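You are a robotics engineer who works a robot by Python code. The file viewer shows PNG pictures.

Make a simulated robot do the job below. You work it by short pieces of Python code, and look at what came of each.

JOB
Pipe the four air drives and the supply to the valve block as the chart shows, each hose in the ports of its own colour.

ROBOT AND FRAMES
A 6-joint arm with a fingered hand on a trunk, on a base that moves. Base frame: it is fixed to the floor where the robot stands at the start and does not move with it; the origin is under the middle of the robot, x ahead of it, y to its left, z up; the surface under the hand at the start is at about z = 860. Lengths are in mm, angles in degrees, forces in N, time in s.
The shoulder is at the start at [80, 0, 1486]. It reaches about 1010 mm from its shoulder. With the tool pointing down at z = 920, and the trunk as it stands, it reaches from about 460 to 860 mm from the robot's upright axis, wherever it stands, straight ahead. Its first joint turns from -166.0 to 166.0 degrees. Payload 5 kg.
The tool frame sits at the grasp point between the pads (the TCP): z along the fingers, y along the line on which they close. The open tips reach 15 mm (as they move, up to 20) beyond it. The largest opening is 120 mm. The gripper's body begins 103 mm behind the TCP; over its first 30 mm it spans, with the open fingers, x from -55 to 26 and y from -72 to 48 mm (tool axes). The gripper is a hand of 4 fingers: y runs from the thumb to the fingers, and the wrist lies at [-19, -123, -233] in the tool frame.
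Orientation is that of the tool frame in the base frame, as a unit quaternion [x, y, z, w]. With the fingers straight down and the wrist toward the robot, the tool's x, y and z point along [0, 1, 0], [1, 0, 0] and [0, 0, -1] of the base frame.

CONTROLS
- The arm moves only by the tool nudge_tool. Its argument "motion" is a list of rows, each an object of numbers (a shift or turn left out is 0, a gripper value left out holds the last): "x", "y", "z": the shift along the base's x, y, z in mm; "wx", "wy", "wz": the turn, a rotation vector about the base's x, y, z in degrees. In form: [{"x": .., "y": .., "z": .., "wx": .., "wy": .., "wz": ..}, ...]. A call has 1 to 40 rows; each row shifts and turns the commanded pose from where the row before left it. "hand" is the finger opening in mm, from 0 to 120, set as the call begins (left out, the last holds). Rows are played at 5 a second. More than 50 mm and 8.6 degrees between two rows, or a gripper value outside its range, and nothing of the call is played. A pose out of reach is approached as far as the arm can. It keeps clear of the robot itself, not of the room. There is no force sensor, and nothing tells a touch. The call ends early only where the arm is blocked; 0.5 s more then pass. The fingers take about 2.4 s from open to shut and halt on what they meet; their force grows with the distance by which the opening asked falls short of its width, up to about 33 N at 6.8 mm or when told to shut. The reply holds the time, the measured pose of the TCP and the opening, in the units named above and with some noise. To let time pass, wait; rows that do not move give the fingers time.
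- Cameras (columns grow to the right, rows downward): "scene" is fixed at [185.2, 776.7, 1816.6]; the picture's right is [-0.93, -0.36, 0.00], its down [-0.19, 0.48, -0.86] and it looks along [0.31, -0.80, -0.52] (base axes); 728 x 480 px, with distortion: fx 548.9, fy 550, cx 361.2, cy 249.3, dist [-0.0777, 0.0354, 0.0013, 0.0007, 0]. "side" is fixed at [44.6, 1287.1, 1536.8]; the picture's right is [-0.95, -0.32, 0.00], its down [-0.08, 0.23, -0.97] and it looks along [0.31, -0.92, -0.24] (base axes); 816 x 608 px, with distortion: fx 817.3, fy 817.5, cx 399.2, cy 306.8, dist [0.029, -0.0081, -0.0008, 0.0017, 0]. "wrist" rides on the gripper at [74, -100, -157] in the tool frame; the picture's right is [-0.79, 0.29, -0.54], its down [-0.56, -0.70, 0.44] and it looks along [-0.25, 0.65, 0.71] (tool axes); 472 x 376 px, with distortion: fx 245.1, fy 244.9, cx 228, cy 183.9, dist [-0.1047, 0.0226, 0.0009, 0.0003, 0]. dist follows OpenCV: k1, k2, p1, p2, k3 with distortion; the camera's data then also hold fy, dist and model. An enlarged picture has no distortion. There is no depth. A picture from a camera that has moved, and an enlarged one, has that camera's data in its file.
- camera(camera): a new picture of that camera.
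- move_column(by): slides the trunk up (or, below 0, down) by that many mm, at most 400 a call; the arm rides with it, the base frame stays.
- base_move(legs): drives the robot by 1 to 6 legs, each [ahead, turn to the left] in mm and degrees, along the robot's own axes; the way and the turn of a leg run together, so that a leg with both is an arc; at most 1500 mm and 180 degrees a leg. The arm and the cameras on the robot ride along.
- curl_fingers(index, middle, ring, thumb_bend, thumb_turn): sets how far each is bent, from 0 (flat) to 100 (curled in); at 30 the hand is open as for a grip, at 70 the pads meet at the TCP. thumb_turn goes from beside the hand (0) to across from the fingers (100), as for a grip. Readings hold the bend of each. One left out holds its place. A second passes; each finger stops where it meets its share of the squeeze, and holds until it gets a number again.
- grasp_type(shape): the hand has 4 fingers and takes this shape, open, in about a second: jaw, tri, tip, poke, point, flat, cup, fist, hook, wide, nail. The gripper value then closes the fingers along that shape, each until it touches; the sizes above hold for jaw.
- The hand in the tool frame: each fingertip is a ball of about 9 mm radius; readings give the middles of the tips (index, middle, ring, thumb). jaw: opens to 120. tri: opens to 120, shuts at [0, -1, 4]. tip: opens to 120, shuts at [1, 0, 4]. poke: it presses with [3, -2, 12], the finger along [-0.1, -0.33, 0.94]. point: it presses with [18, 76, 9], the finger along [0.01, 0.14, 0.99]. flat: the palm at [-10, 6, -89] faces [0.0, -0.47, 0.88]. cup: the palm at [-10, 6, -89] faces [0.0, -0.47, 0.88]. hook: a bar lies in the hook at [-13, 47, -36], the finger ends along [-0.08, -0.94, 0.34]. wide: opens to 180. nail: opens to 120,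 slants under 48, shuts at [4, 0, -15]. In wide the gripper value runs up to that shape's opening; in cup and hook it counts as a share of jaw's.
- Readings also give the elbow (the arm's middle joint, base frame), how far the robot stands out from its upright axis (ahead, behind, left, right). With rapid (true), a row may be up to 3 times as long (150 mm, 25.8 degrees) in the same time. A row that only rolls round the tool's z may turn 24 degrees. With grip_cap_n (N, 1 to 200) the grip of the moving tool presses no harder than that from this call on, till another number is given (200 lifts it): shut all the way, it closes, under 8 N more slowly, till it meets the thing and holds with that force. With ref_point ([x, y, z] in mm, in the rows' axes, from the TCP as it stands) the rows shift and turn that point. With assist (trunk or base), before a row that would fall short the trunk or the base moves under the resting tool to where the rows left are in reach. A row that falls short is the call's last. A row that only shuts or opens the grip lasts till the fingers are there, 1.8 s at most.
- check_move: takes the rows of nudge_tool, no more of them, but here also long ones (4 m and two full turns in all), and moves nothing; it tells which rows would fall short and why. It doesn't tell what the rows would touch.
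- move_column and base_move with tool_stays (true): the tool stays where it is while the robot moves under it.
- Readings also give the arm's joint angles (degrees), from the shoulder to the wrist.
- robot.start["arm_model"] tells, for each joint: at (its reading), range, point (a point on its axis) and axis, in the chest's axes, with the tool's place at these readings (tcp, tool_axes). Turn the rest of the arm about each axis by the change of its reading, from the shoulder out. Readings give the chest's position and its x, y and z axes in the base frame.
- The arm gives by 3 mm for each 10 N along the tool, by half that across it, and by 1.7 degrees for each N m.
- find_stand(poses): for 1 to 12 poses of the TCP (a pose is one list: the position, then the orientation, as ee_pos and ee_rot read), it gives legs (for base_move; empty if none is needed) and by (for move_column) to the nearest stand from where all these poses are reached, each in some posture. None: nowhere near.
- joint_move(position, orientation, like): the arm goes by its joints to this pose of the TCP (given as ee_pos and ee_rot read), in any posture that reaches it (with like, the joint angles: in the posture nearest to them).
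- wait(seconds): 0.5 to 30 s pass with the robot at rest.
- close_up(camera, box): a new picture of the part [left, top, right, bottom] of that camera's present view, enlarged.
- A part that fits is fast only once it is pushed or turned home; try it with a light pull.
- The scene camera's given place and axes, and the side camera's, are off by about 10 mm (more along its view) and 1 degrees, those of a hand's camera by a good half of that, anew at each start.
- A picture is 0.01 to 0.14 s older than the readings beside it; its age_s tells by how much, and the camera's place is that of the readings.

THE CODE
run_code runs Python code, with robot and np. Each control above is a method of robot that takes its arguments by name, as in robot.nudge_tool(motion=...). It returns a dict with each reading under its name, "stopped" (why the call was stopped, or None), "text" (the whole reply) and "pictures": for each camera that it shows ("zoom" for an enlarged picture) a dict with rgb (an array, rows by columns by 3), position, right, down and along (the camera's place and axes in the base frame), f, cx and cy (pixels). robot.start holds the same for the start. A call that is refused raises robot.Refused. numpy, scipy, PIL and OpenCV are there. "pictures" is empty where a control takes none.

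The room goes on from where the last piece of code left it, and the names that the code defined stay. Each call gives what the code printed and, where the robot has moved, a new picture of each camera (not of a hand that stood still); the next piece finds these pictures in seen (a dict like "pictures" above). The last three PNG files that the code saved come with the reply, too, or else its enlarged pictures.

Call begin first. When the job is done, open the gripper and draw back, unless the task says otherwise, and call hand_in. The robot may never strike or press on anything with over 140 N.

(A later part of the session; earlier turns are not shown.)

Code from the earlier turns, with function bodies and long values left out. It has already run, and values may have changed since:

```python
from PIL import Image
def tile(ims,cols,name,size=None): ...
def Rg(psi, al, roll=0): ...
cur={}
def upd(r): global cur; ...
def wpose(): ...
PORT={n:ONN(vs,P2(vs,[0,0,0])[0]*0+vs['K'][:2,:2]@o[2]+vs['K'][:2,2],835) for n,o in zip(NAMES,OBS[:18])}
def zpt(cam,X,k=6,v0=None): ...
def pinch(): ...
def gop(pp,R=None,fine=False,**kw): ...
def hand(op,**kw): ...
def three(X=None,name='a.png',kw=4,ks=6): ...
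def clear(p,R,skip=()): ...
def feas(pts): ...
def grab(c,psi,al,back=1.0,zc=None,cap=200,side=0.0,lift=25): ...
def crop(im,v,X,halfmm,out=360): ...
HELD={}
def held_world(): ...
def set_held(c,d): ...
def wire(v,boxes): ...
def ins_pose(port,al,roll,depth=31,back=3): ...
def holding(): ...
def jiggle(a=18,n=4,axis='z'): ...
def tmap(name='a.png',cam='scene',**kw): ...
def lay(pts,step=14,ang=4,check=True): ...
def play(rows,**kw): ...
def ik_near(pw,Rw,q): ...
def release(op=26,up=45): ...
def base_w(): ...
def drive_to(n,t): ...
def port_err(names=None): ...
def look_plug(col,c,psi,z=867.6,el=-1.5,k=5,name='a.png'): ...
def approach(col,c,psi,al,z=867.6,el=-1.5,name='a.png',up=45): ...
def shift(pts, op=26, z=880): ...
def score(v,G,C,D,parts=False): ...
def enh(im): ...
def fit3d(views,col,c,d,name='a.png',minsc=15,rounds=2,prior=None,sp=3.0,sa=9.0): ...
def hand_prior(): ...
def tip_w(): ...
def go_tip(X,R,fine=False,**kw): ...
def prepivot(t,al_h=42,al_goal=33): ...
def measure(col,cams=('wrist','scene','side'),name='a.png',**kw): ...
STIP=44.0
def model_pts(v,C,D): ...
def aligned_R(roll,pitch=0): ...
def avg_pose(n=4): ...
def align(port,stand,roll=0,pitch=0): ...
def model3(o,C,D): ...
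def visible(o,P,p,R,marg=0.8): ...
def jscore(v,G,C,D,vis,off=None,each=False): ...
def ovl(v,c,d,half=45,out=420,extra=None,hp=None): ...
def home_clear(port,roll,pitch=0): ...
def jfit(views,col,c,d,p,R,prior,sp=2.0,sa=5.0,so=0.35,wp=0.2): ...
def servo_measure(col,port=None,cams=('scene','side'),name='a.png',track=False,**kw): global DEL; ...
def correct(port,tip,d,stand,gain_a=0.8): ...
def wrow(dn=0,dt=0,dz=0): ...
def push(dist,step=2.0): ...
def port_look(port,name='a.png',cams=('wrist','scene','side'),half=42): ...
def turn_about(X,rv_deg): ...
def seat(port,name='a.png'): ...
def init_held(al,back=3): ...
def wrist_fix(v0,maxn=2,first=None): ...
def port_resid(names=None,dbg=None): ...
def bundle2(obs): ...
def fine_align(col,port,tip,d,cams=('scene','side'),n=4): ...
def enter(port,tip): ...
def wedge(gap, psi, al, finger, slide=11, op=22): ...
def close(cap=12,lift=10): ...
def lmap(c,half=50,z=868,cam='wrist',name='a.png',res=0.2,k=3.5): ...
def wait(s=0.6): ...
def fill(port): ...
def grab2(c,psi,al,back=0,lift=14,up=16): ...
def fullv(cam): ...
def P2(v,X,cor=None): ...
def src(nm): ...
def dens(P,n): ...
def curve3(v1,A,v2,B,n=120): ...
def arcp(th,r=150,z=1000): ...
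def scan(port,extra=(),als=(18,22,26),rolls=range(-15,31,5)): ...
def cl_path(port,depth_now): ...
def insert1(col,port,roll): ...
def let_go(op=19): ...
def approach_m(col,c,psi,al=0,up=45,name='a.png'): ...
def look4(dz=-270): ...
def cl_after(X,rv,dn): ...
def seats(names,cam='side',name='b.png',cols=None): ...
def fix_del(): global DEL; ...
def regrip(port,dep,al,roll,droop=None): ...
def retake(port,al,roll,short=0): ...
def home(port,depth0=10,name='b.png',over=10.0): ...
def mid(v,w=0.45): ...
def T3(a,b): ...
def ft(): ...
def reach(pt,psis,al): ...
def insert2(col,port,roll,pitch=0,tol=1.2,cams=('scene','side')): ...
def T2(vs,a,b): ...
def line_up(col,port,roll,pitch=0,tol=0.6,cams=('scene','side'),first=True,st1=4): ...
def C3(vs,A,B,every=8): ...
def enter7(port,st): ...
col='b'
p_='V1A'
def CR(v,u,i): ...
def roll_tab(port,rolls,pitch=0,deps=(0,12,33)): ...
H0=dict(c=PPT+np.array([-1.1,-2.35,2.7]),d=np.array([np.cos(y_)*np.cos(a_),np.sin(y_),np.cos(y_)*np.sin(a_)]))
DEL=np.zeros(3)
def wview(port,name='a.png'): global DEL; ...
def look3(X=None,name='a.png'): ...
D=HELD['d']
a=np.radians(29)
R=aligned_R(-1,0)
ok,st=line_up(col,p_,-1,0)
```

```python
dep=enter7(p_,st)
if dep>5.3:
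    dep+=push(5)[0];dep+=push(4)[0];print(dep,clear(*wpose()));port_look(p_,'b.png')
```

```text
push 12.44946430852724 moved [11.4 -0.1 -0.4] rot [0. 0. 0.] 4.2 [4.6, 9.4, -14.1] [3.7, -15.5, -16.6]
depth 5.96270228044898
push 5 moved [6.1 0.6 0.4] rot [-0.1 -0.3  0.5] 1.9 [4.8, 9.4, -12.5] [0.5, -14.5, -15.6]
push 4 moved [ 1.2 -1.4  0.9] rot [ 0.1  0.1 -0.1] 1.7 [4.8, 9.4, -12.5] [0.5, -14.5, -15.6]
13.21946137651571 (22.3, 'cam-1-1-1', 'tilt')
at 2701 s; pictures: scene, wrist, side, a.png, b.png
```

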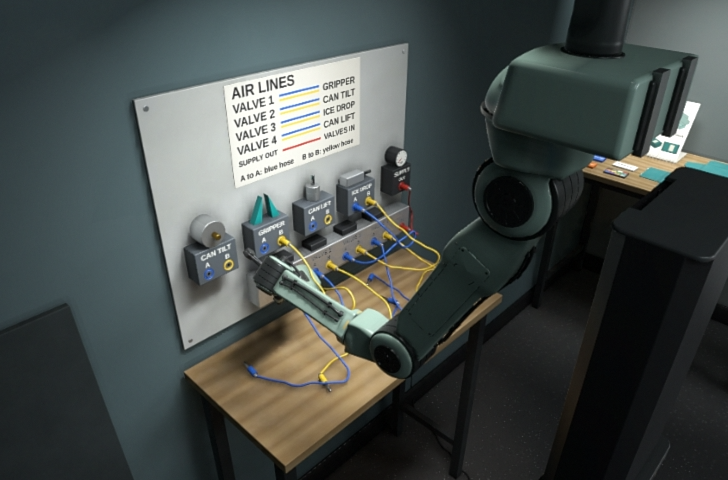

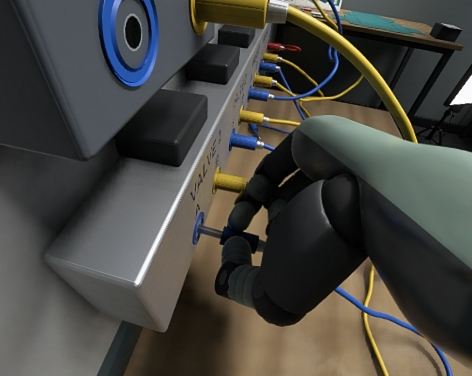

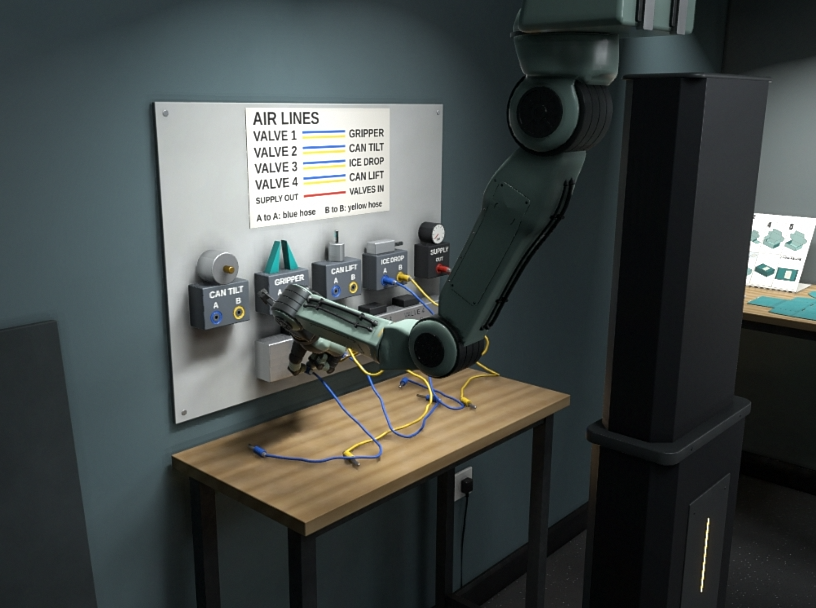

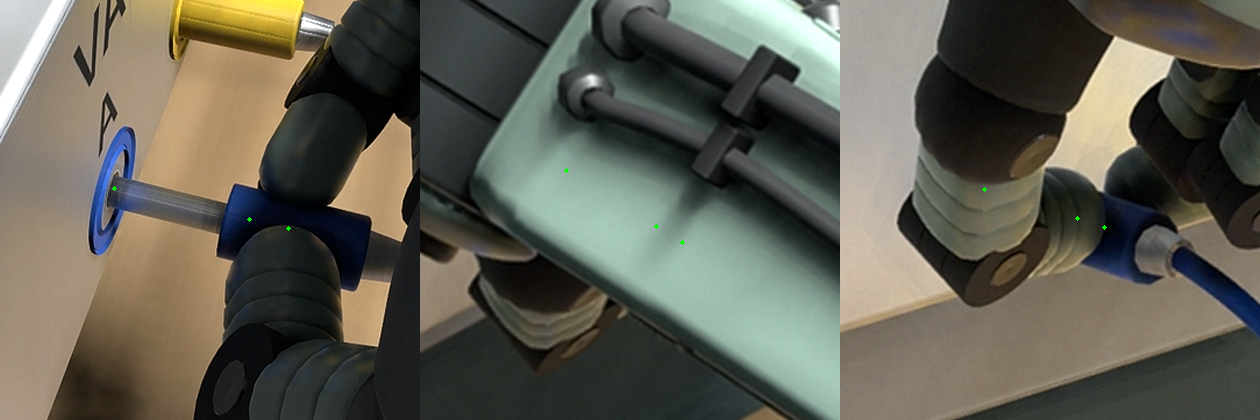

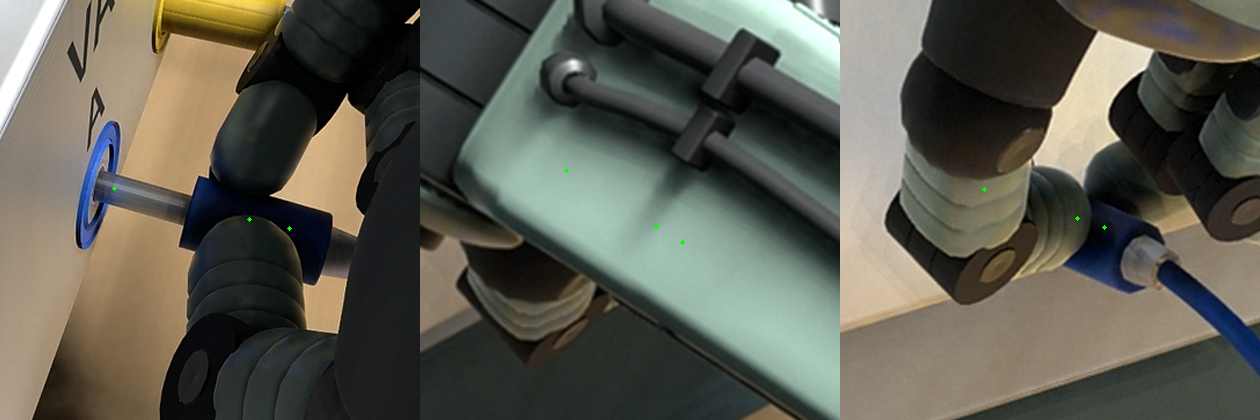

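```python
def regrip2(port,dep,al,roll,low=4.0,lift=2.0,lat=-1.5):
    hand(18,grip_cap_n=200)
    R=Rg(0,al,roll);r=np.radians(roll);up=np.array([0,-np.sin(r),np.cos(r)]);lf=np.array([0,np.cos(r),np.sin(r)])
    X=PORT[port]+[-(44-dep)-3.5,0,-low]+up*4+lf*lat
    gop(X-DEL,R,step=3,ang=3,fine=True);wait(0.3)
    a=port_look(port,None)
    close(200,0)
    play([dict(z=lift/2)]*2+[{}]);wait(0.3)
    p,R=wpose();HELD['d']=R.T@np.array([1.,0,0]);HELD['c']=R.T@(PORT[port]+[dep-STIP,0,0]-p-DEL)
    tile(a+port_look(port,None),3,'a.png',360);print(cl_path(port,dep))
DEL=np.array([0.2,0.5,0.3])
regrip2(p_,11.5,33,0,low=4.2,lift=2.5)
```

```text
opening 19.9 [3.9, 19.2, -15.2] [3.6, -19.0, -16.0]
closed 9.0 [4.6, 12.0, -15.3] [2.9, -14.2, -18.7]
[(10, (17.9, 'iPIP', 'plugV1B')), (20, (13.3, 'iPIP', 'plugV1B')), (30, (12.2, 'iPIP', 'plugV1B')), (33, (12.2, 'iPIP', 'plugV1B'))]
at 2711 s; pictures: scene, wrist, side, a.png
```

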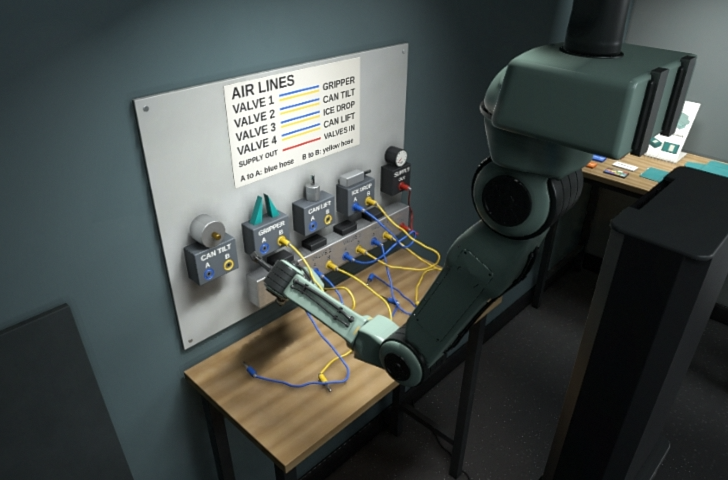

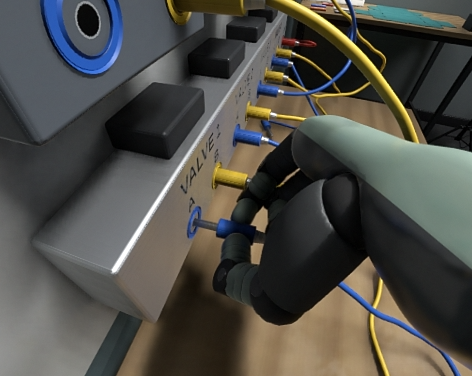

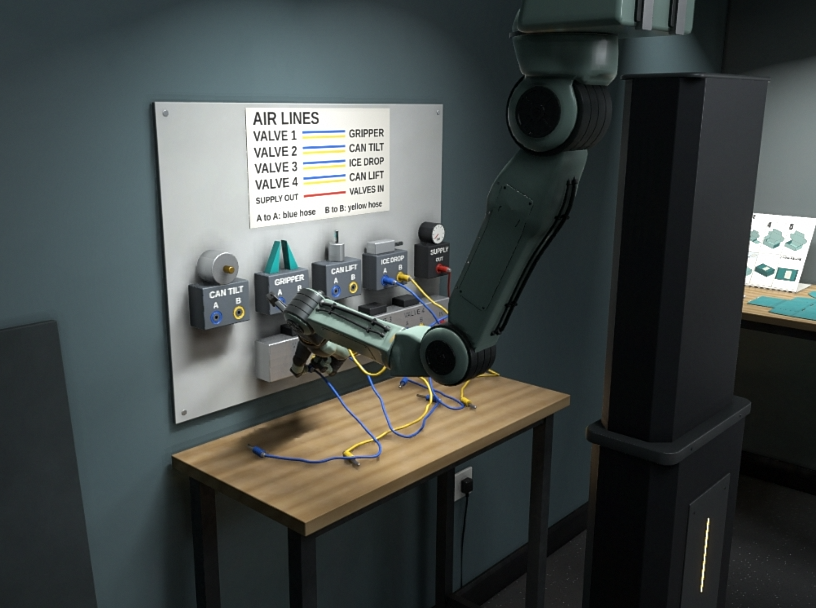

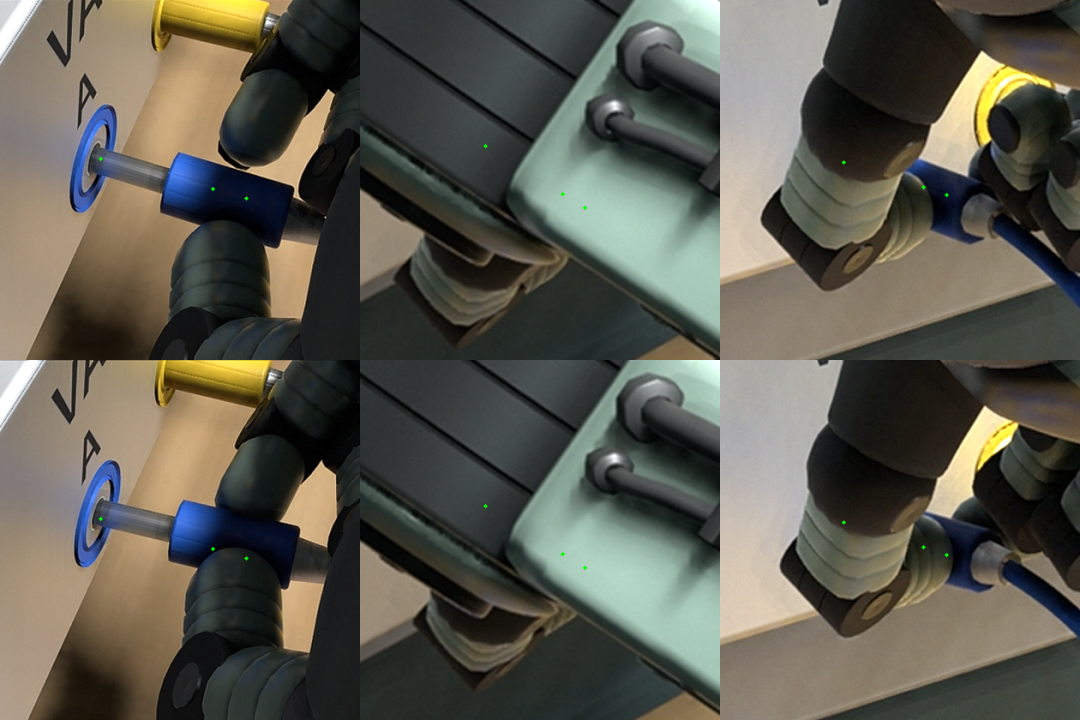

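```python
play([wrow(0,0.3,-1.0),{}]);wait(0.3)
m=push(6)[0]
if m>3.5: home(p_,11.5+m)
else: port_look(p_,'b.png')
```

```text
push 6 moved [ 4.9 -0.6  1.6] rot [-0.2 -0.1 -0.2] 8.9 [4.6, 12.0, -15.3] [2.9, -14.2, -18.7]
push 8.134323664906788 moved [ 4.5  1.3 -0.9] rot [-0.1  0.1 -0. ] 9.2 [5.1, 12.3, -15.5] [2.0, -14.2, -18.1]
push 5.422882443271192 moved [6.1 1.6 0.4] rot [ 0.  -0.  -0.1] 8.8 [4.8, 12.9, -15.2] [2.0, -14.2, -18.1]
push 4.0 moved [ 4.2 -1.8  0.5] rot [0. 0. 0.] 8.6 [4.8, 12.9, -15.2] [2.0, -14.2, -18.1]
push 3.0 moved [ 2.9  1.1 -0.2] rot [ 0.  -0.1  0. ] 8.6 [4.8, 12.9, -15.2] [2.0, -14.2, -18.1]
push 3.0 moved [-0.4 -0.8 -0.7] rot [-0.1 -0.  -0.1] 9.1 [4.8, 12.9, -15.2] [1.8, -13.9, -17.6]
travel 17.2 lag 6.3
push -9.842185856071524 moved [-2.4  0.4  1.1] rot [-0.  -0.   0.1] 7.8 [4.8, 12.9, -15.2] [3.3, -13.8, -17.1]
push 2.0 moved [ 0.2 -0.1 -0.1] rot [0. 0. 0.] 7.8 [4.8, 12.9, -15.2] [3.3, -13.8, -17.1]
at 2724 s; pictures: scene, wrist, side, b.png
```

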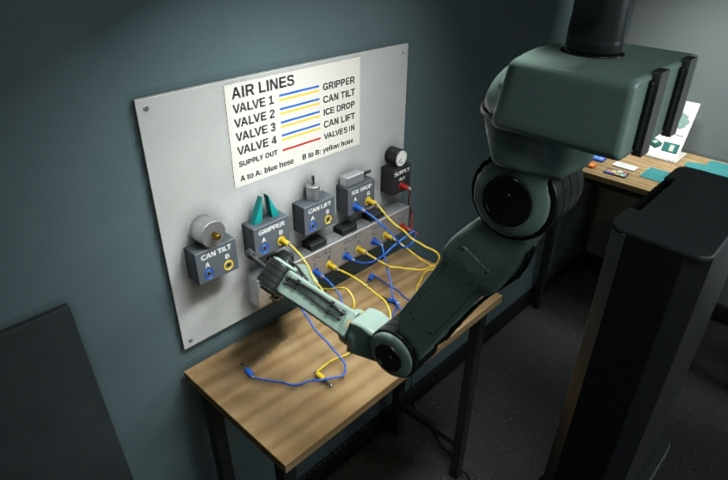

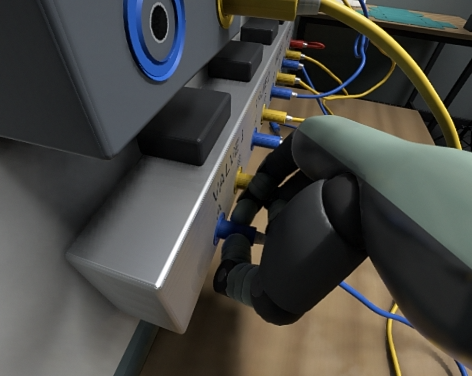

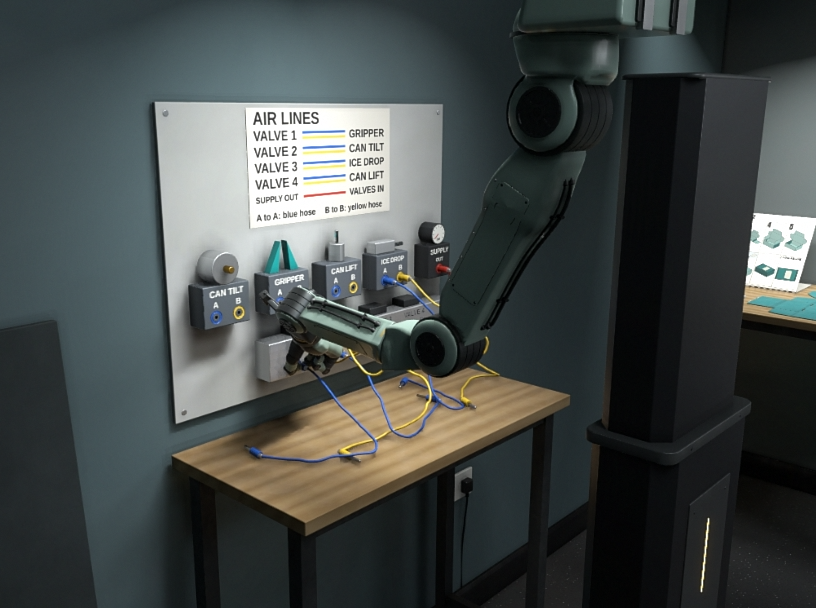

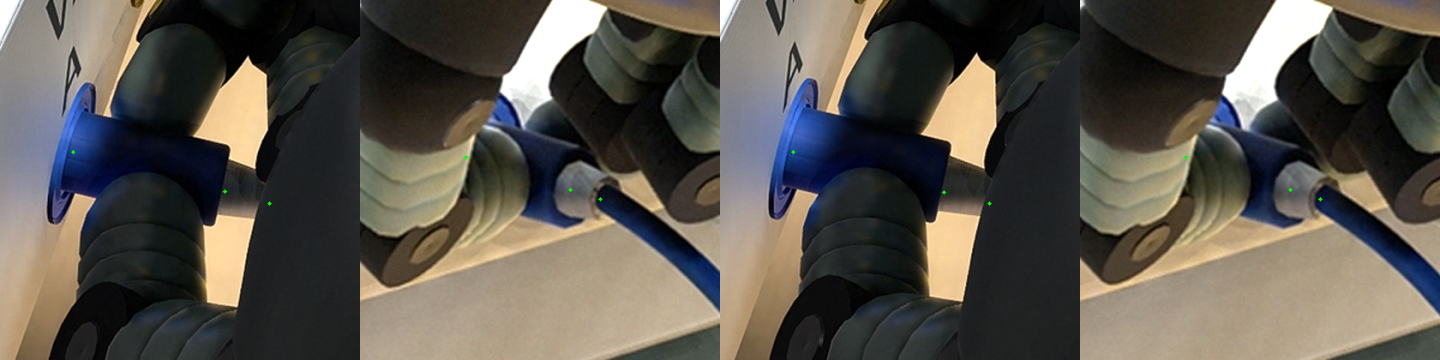

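```python
let_go();fill(p_)
gop([690,170,1080],Rg(0,28),step=12);gop([670,280,1030],Rg(0,22),step=15);wait(0.5)
seats(['V1A','V1B','gripB'],'scene','b.png')
lmap([740,275],80,res=0.28,k=2.8,name='a.png');
```

```text
opening 18.9 [4.3, 16.7, -15.5] [2.4, -18.8, -16.7]
at 2733 s; pictures: scene, wrist, side, b.png, a.png
```

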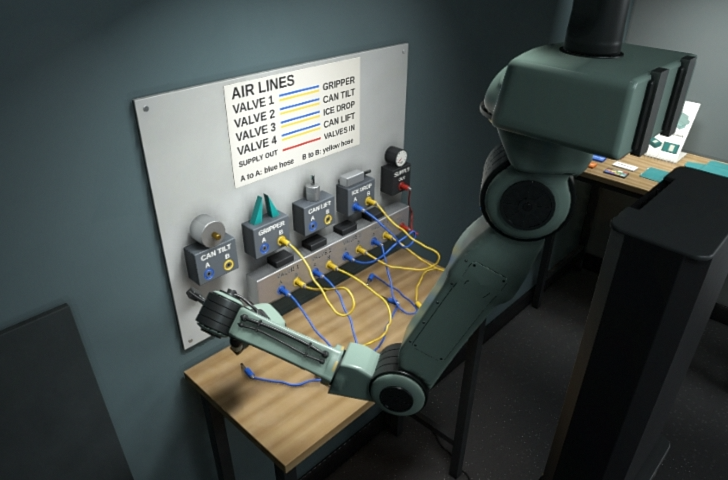

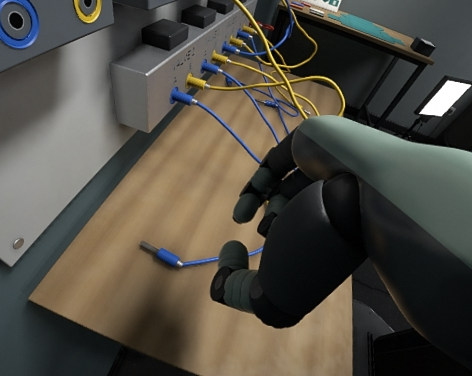

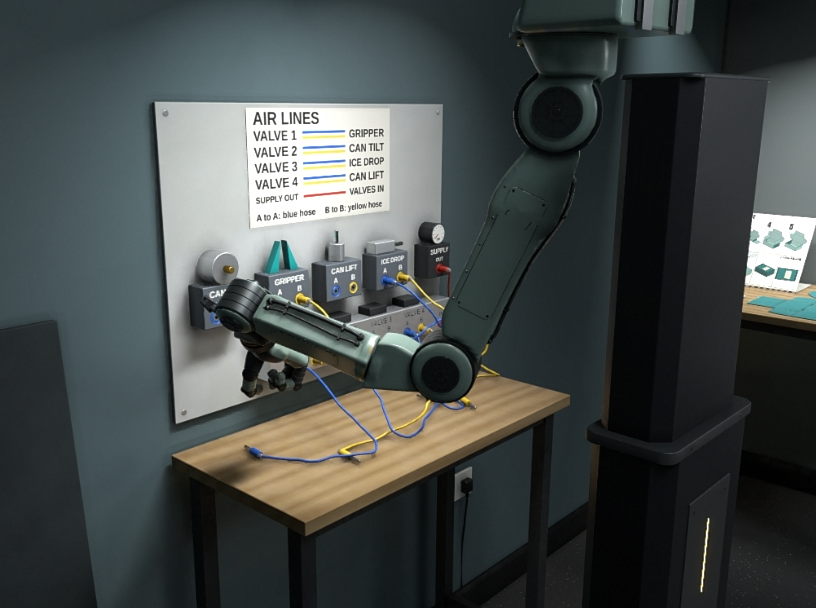

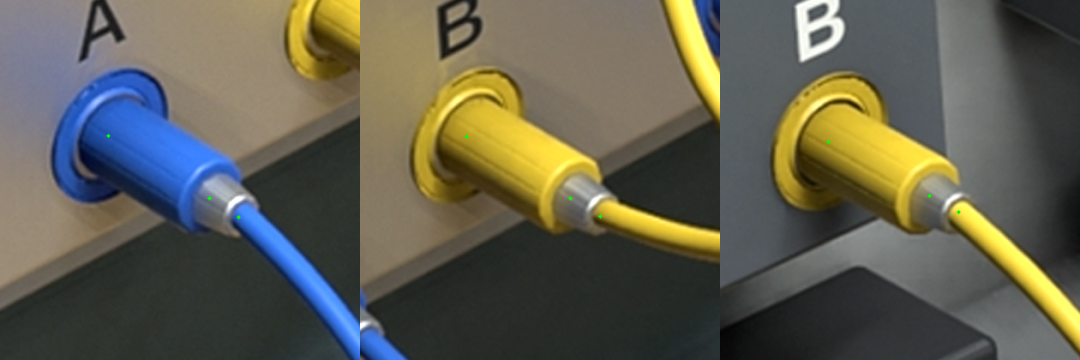

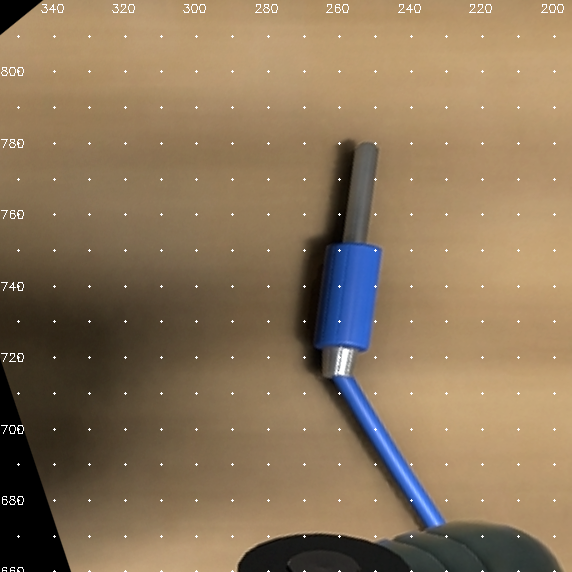

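```python
hand(26,grip_cap_n=200)
upd(robot.move_column(by=-70,tool_stays=True))
feas([([737,257,870],Rg(-7,22))])
col='b';p_='gripA'
c,psi=approach(col,[737,257],-7,22)
grab(c,psi,22,back=3,lift=22,zc=869.6);init_held(22)
three(name='b.png');
```

```text
opening 26.5 [3.6, 23.3, -14.8] [2.5, -22.5, -16.3]
[737 257 870] margin 5 jump 9 [-25.  27.   0.  61. -42. -91. 128.] (11.2, 'rPIP', 'table')
plug [736.7 255.3 867.6  -7.5  -1.5] err 0.22
down [-0.8 -0.9  1.4]
closed 7.8 [5.5, 9.0, -15.7] [3.3, -15.6, -17.6]
lifted 6.4 [5.9, 9.3, -15.0] [2.1, -16.7, -16.2]
at 2747 s; pictures: scene, wrist, side, a.png, b.png
```

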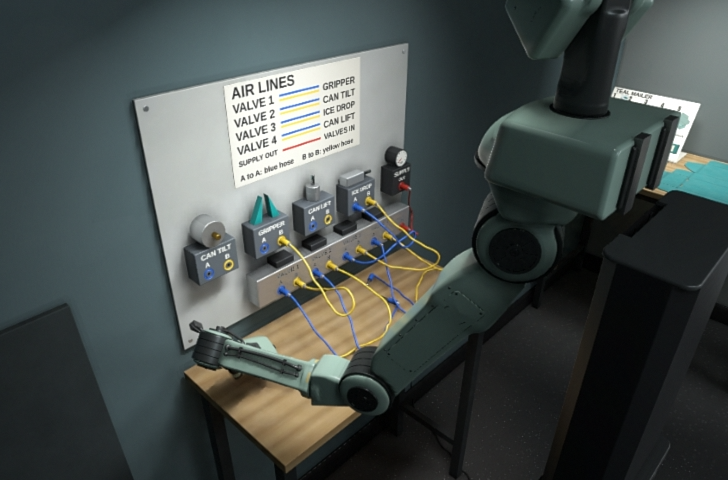

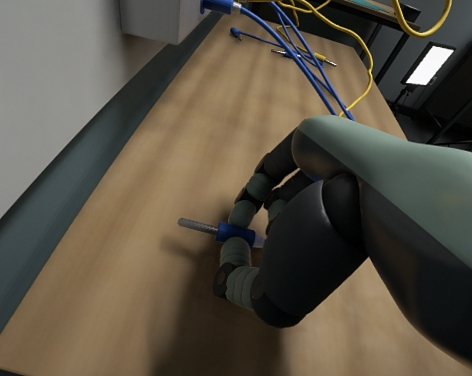

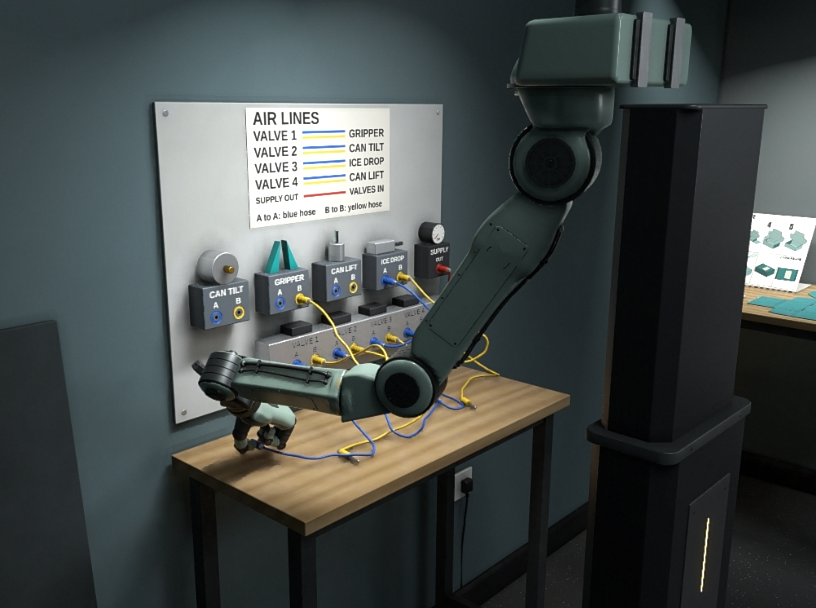

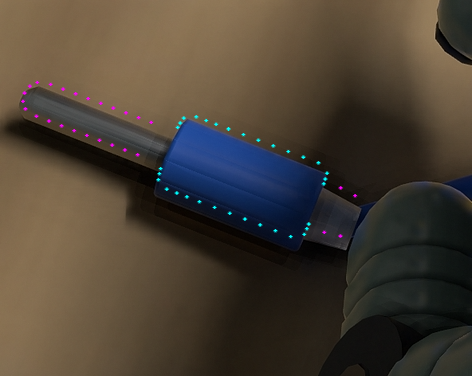

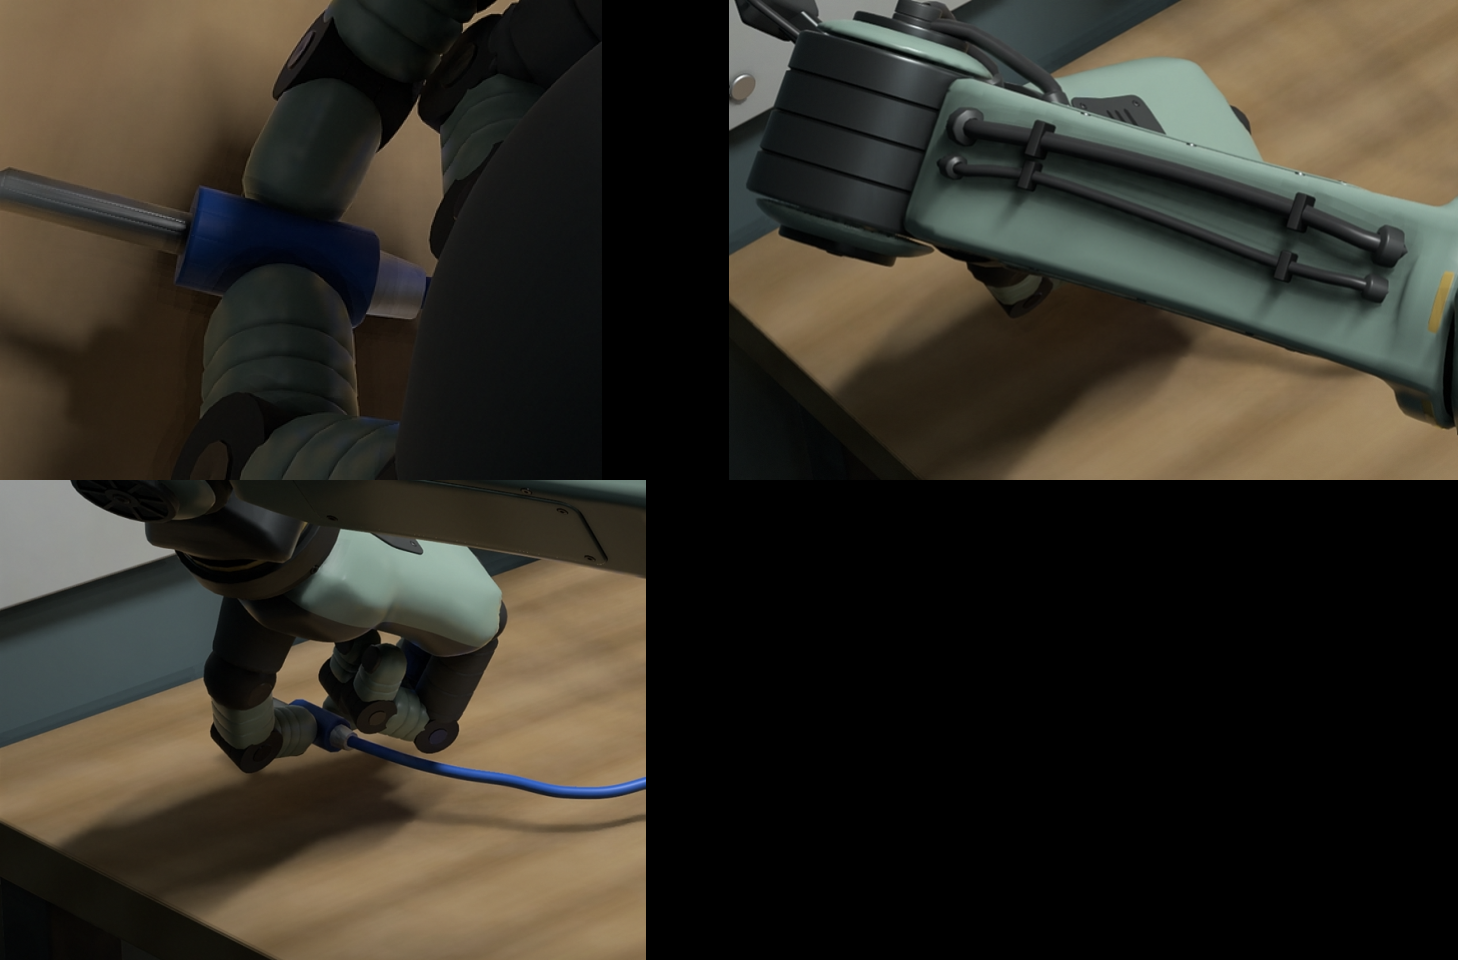

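```python
lay([([700,250,980],Rg(0,24))],step=8)
upd(robot.move_column(by=110))
lay([([690,200,1140],Rg(8,26))],step=8)
go_tip(PORT[p_]+[-55,25,0],Rg(15,26,0),step=7);wait(0.8)
tip,d,vv=servo_measure(col,p_,sp=2.0,sa=5,name='b.png');print(cur['opening'])
roll_tab(p_,(-10,-6,-2,2,6))
```

```text
del [-1.2 -0.6  0.1] ['gripA', 'tiltB'] [('wr', 59, 0.53), ('sc', 28, 0.73), ('si', 37, 0.49)] off [ 3.3 -1.5  3.2] al 19.7 yaw -4.0
  tip-port [-58.2  28.4   2.8] dir t 18.6 z 6.4
6.6
-10 [(11.8, 'cam-111', 'tilttop'), (2.9, 'cam-111', 'tilttop'), (1.8, 'cam-111', 'tilttop')]
-6 [(17.3, 'cam-111', 'tilttop'), (11.3, 'cam-111', 'tilttop'), (10.7, 'cam-111', 'tilttop')]
-2 [(23.9, 'cam-111', 'tilttop'), (19.4, 'cam-111', 'tilttop'), (14.7, 'cam-1-1-1', 'panel')]
2 [(25.6, 'iPIP', 'pluggripB'), (18.7, 'iPIP', 'pluggripB'), (14.7, 'cam-1-1-1', 'panel')]
6 [(22.7, 'iPIP', 'pluggripB'), (15.1, 'iPIP', 'pluggripB'), (11.8, 'iPIP', 'pluggripB')]
at 2758 s; pictures: scene, wrist, side, b.png
```

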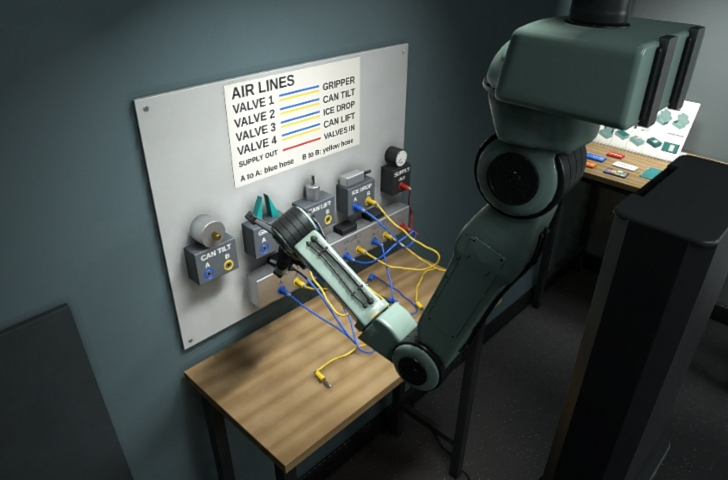

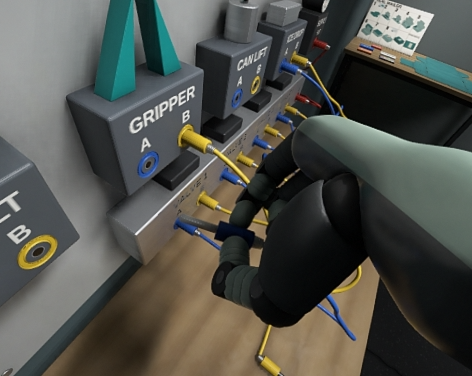

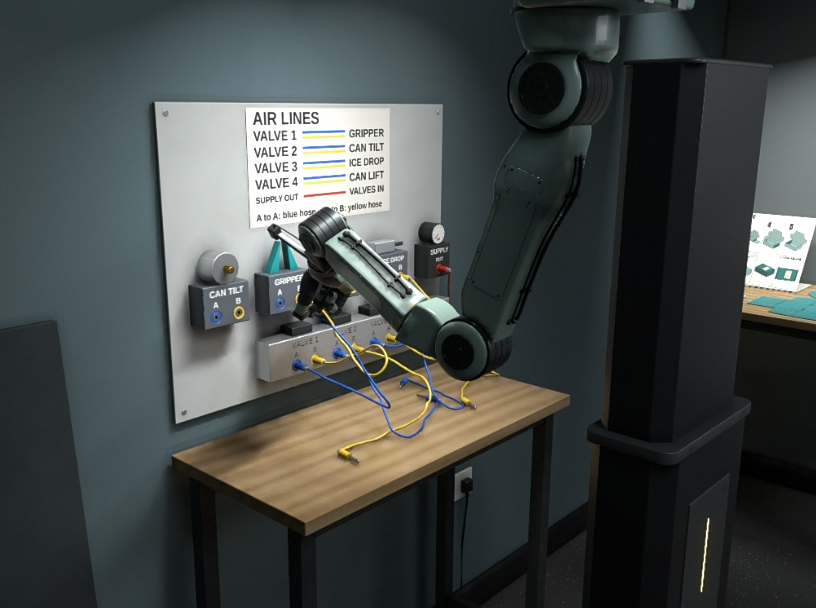

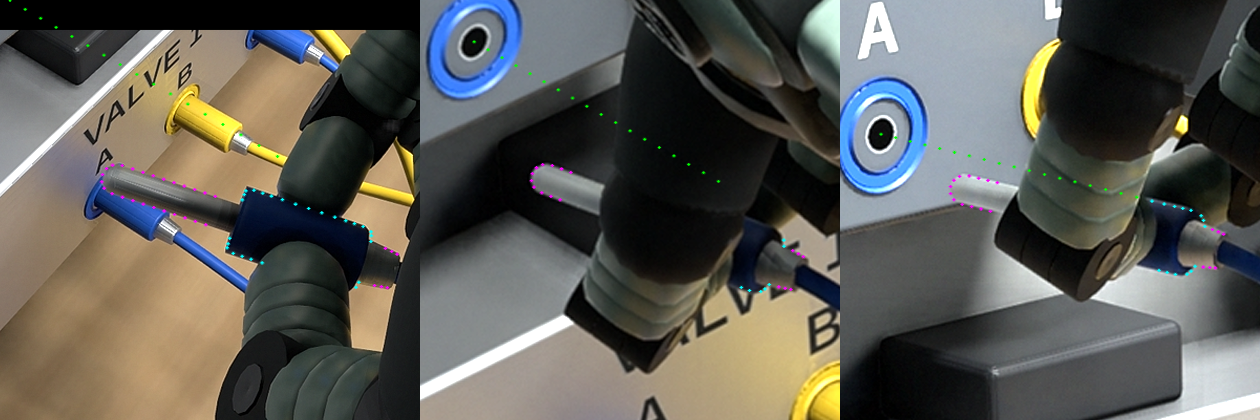

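```python
go_tip(PORT[p_]+[-35,3,0],aligned_R(1,0),step=6,ang=3)
ok,st=line_up(col,p_,1,0)
if ok:
    dep=enter7(p_,st)
```

```text
del [-0.9  0.4 -0.4] ['gripA'] [('wr', 58, 0.62), ('sc', 38, 0.29), ('si', 26, 0.31)] off [ 1.8 -2.8  3.5] al 19.8 yaw -3.4
  tip-port [-15.2   2.5  -1.3] dir t -0.4 z -0.1
del [-0.7  0.  -0.2] ['gripA'] [('wr', 58, 0.55), ('sc', 36, 0.26), ('si', 25, 0.38)] off [ 2.2 -3.3  3.6] al 21.7 yaw -5.8
  tip-port [-7.2  1.7 -2.5] dir t 2.0 z -1.9
del [-0.7  0.  -0.2] [] [('wr', 58, 0.62), ('sc', 38, 0.2), ('si', 25, 0.38)] off [ 0.4 -3.3  3.3] al 22.4 yaw -5.6
  tip-port [-3.1  0.  -1.1] dir t 0.4 z -1.5
del [-0.7  0.  -0.2] [] [('wr', 58, 0.59), ('sc', 38, 0.2), ('si', 26, 0.35)] off [ 1.5 -3.5  2.8] al 22.5 yaw -5.4
  tip-port [-4.5 -0.2 -0.7] dir t 0.2 z -1.7
del [-0.7  0.  -0.2] [] [('wr', 58, 0.61), ('sc', 38, 0.25), ('si', 26, 0.3)] off [ 2.  -3.4  2.8] al 22.3 yaw -4.1
  tip-port [-4.1 -1.3 -0.3] dir t -1.2 z -1.5
del [-0.7  0.  -0.2] [] [('wr', 58, 0.63), ('sc', 38, 0.23), ('si', 25, 0.29)] off [ 2.7 -2.4  4. ] al 21.8 yaw -4.1
  tip-port [-2.1 -0.8  1.5] dir t -1.2 z -1.0
del [-0.9 -0.1 -0.1] ['gripA'] [('wr', 58, 0.61), ('sc', 37, 0.23), ('si', 26, 0.37)] off [ 1.9 -2.7  3.6] al 22.4 yaw -3.9
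  tip-port [-5.  -0.2 -0.7] dir t -1.4 z -1.6
True 6.5 [(10, (22.0, 'iPIP', 'pluggripB')), (20, (18.6, 'iPIP', 'pluggripB')), (30, (17.8, 'cam-1-1-1', 'panel')), (33, (14.8, 'cam-1-1-1', 'panel'))]
push 11.95990859624601 moved [10.8 -0.   0.8] rot [0. 0. 0.] 6.5 [5.0, 10.1, -15.1] [3.4, -17.0, -16.5]
depth 5.873766691669061
at 2773 s; pictures: scene, wrist, side, a.png
```

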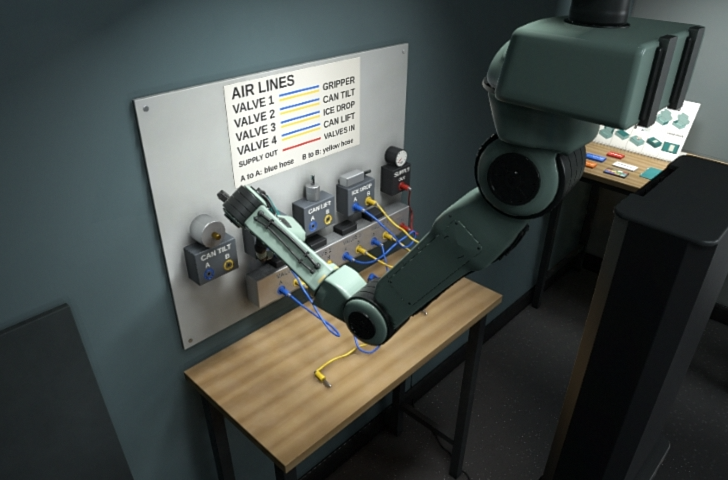

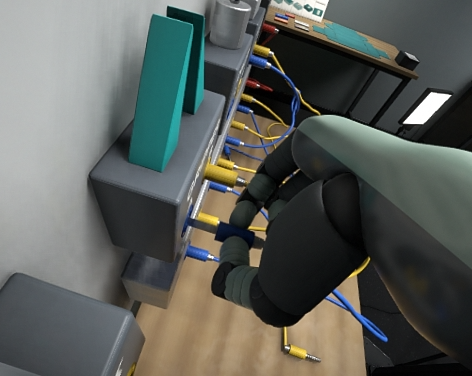

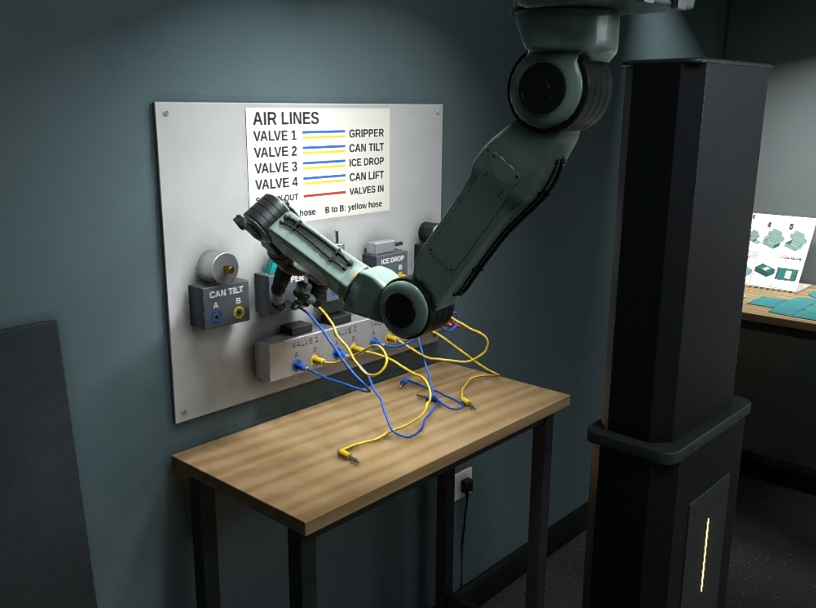

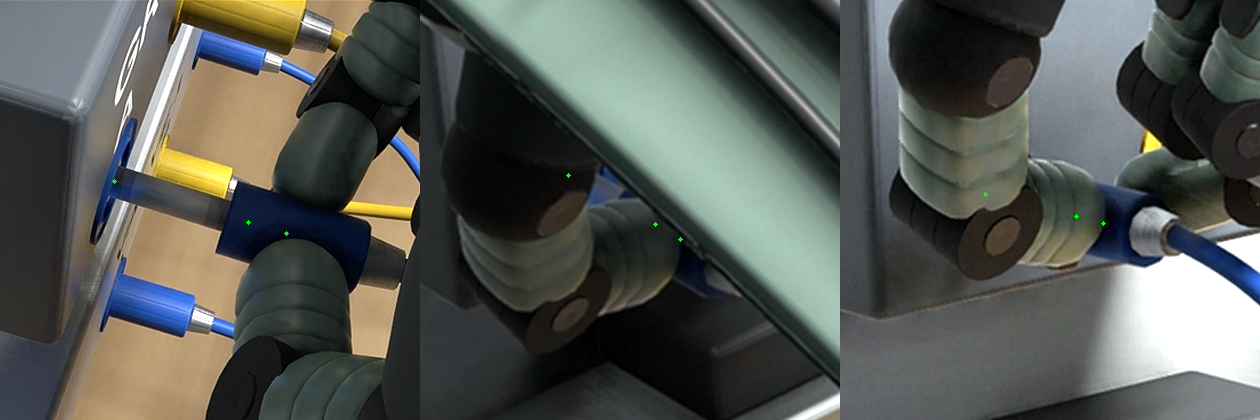

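```python
dep+=push(5)[0];dep+=push(5)[0];print(dep);port_look(p_,'a.png');
```

```text
push 5 moved [ 4.9  0.1 -0.2] rot [0. 0. 0.] 6.5 [5.0, 10.1, -15.1] [3.4, -17.0, -16.5]
push 5 moved [4.5 0.2 0.5] rot [-0.  -0.   0.1] 5.6 [4.3, 10.3, -14.0] [2.0, -16.7, -16.4]
15.246542438104143
at 2776 s; pictures: scene, wrist, side, a.png
```

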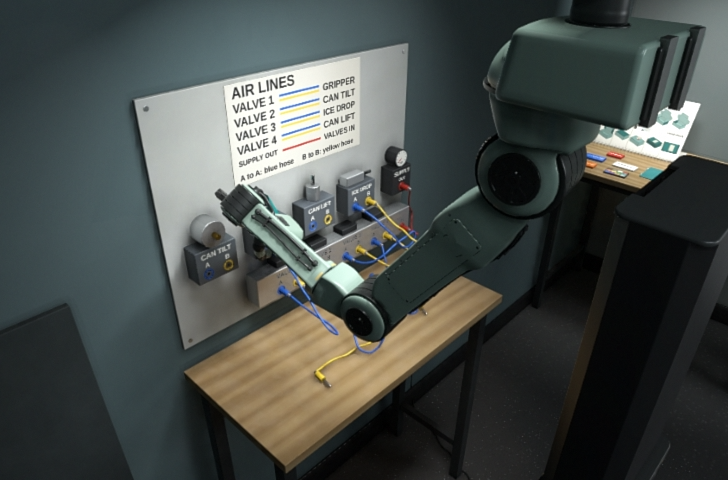

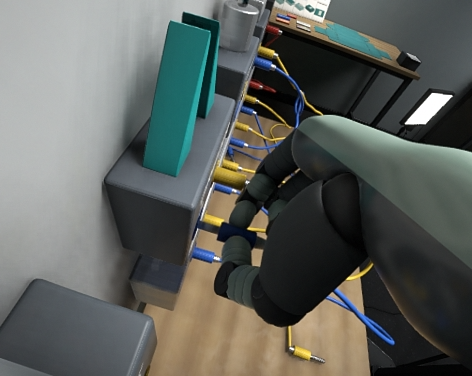

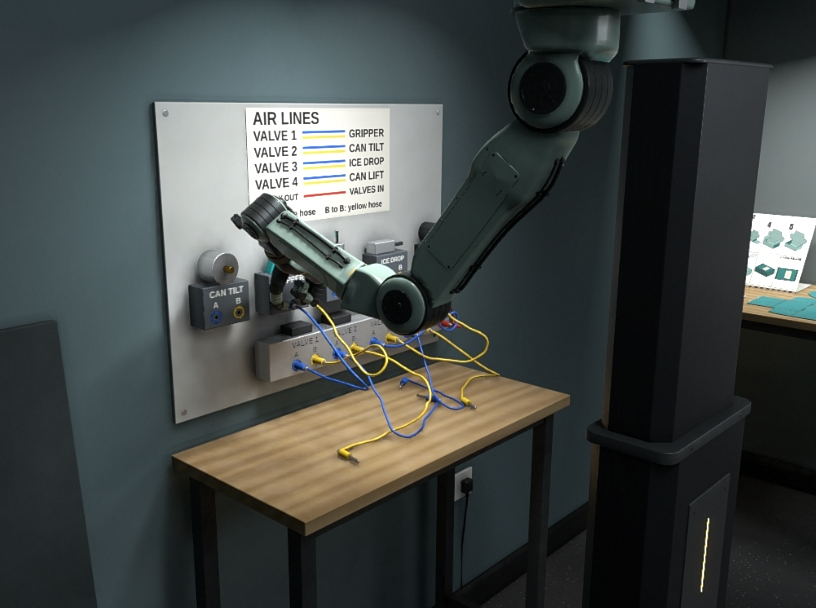

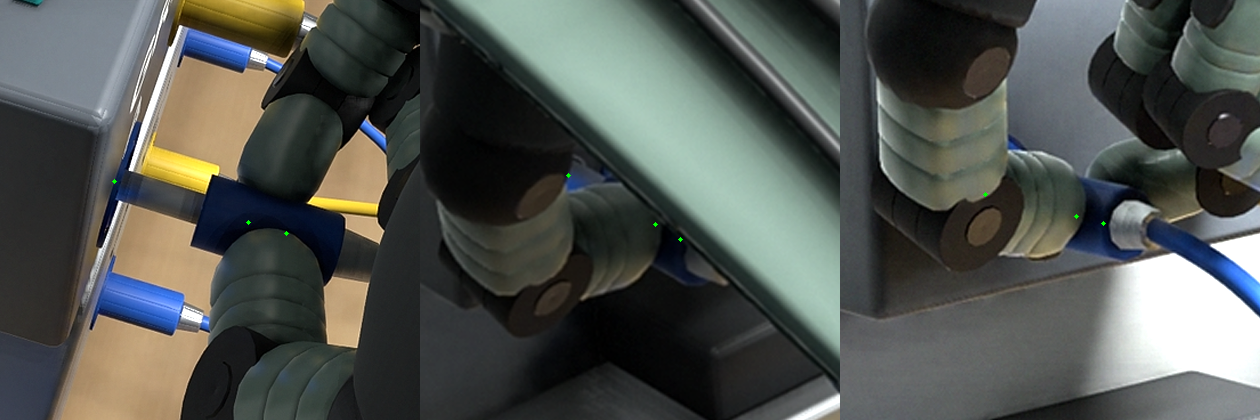

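```python
regrip2(p_,14,27,0,low=4.0,lift=1.2)
m=push(6)[0];print(m)
port_look(p_,'b.png');
```

```text
opening 19.2 [4.5, 19.0, -14.9] [3.0, -18.8, -17.1]
closed 8.3 [5.1, 10.3, -15.0] [3.2, -15.3, -16.9]
[(10, (17.3, 'iPIP', 'pluggripB')), (20, (14.1, 'iPIP', 'pluggripB')), (30, (13.9, 'iPIP', 'pluggripB')), (33, (13.9, 'iPIP', 'pluggripB'))]
push 6 moved [2.4 0.6 0.9] rot [-0.1  0.1 -0.1] 8.2 [5.1, 10.3, -15.0] [2.6, -14.7, -17.9]
2.3577513801459418
at 2787 s; pictures: scene, wrist, side, a.png, b.png
```

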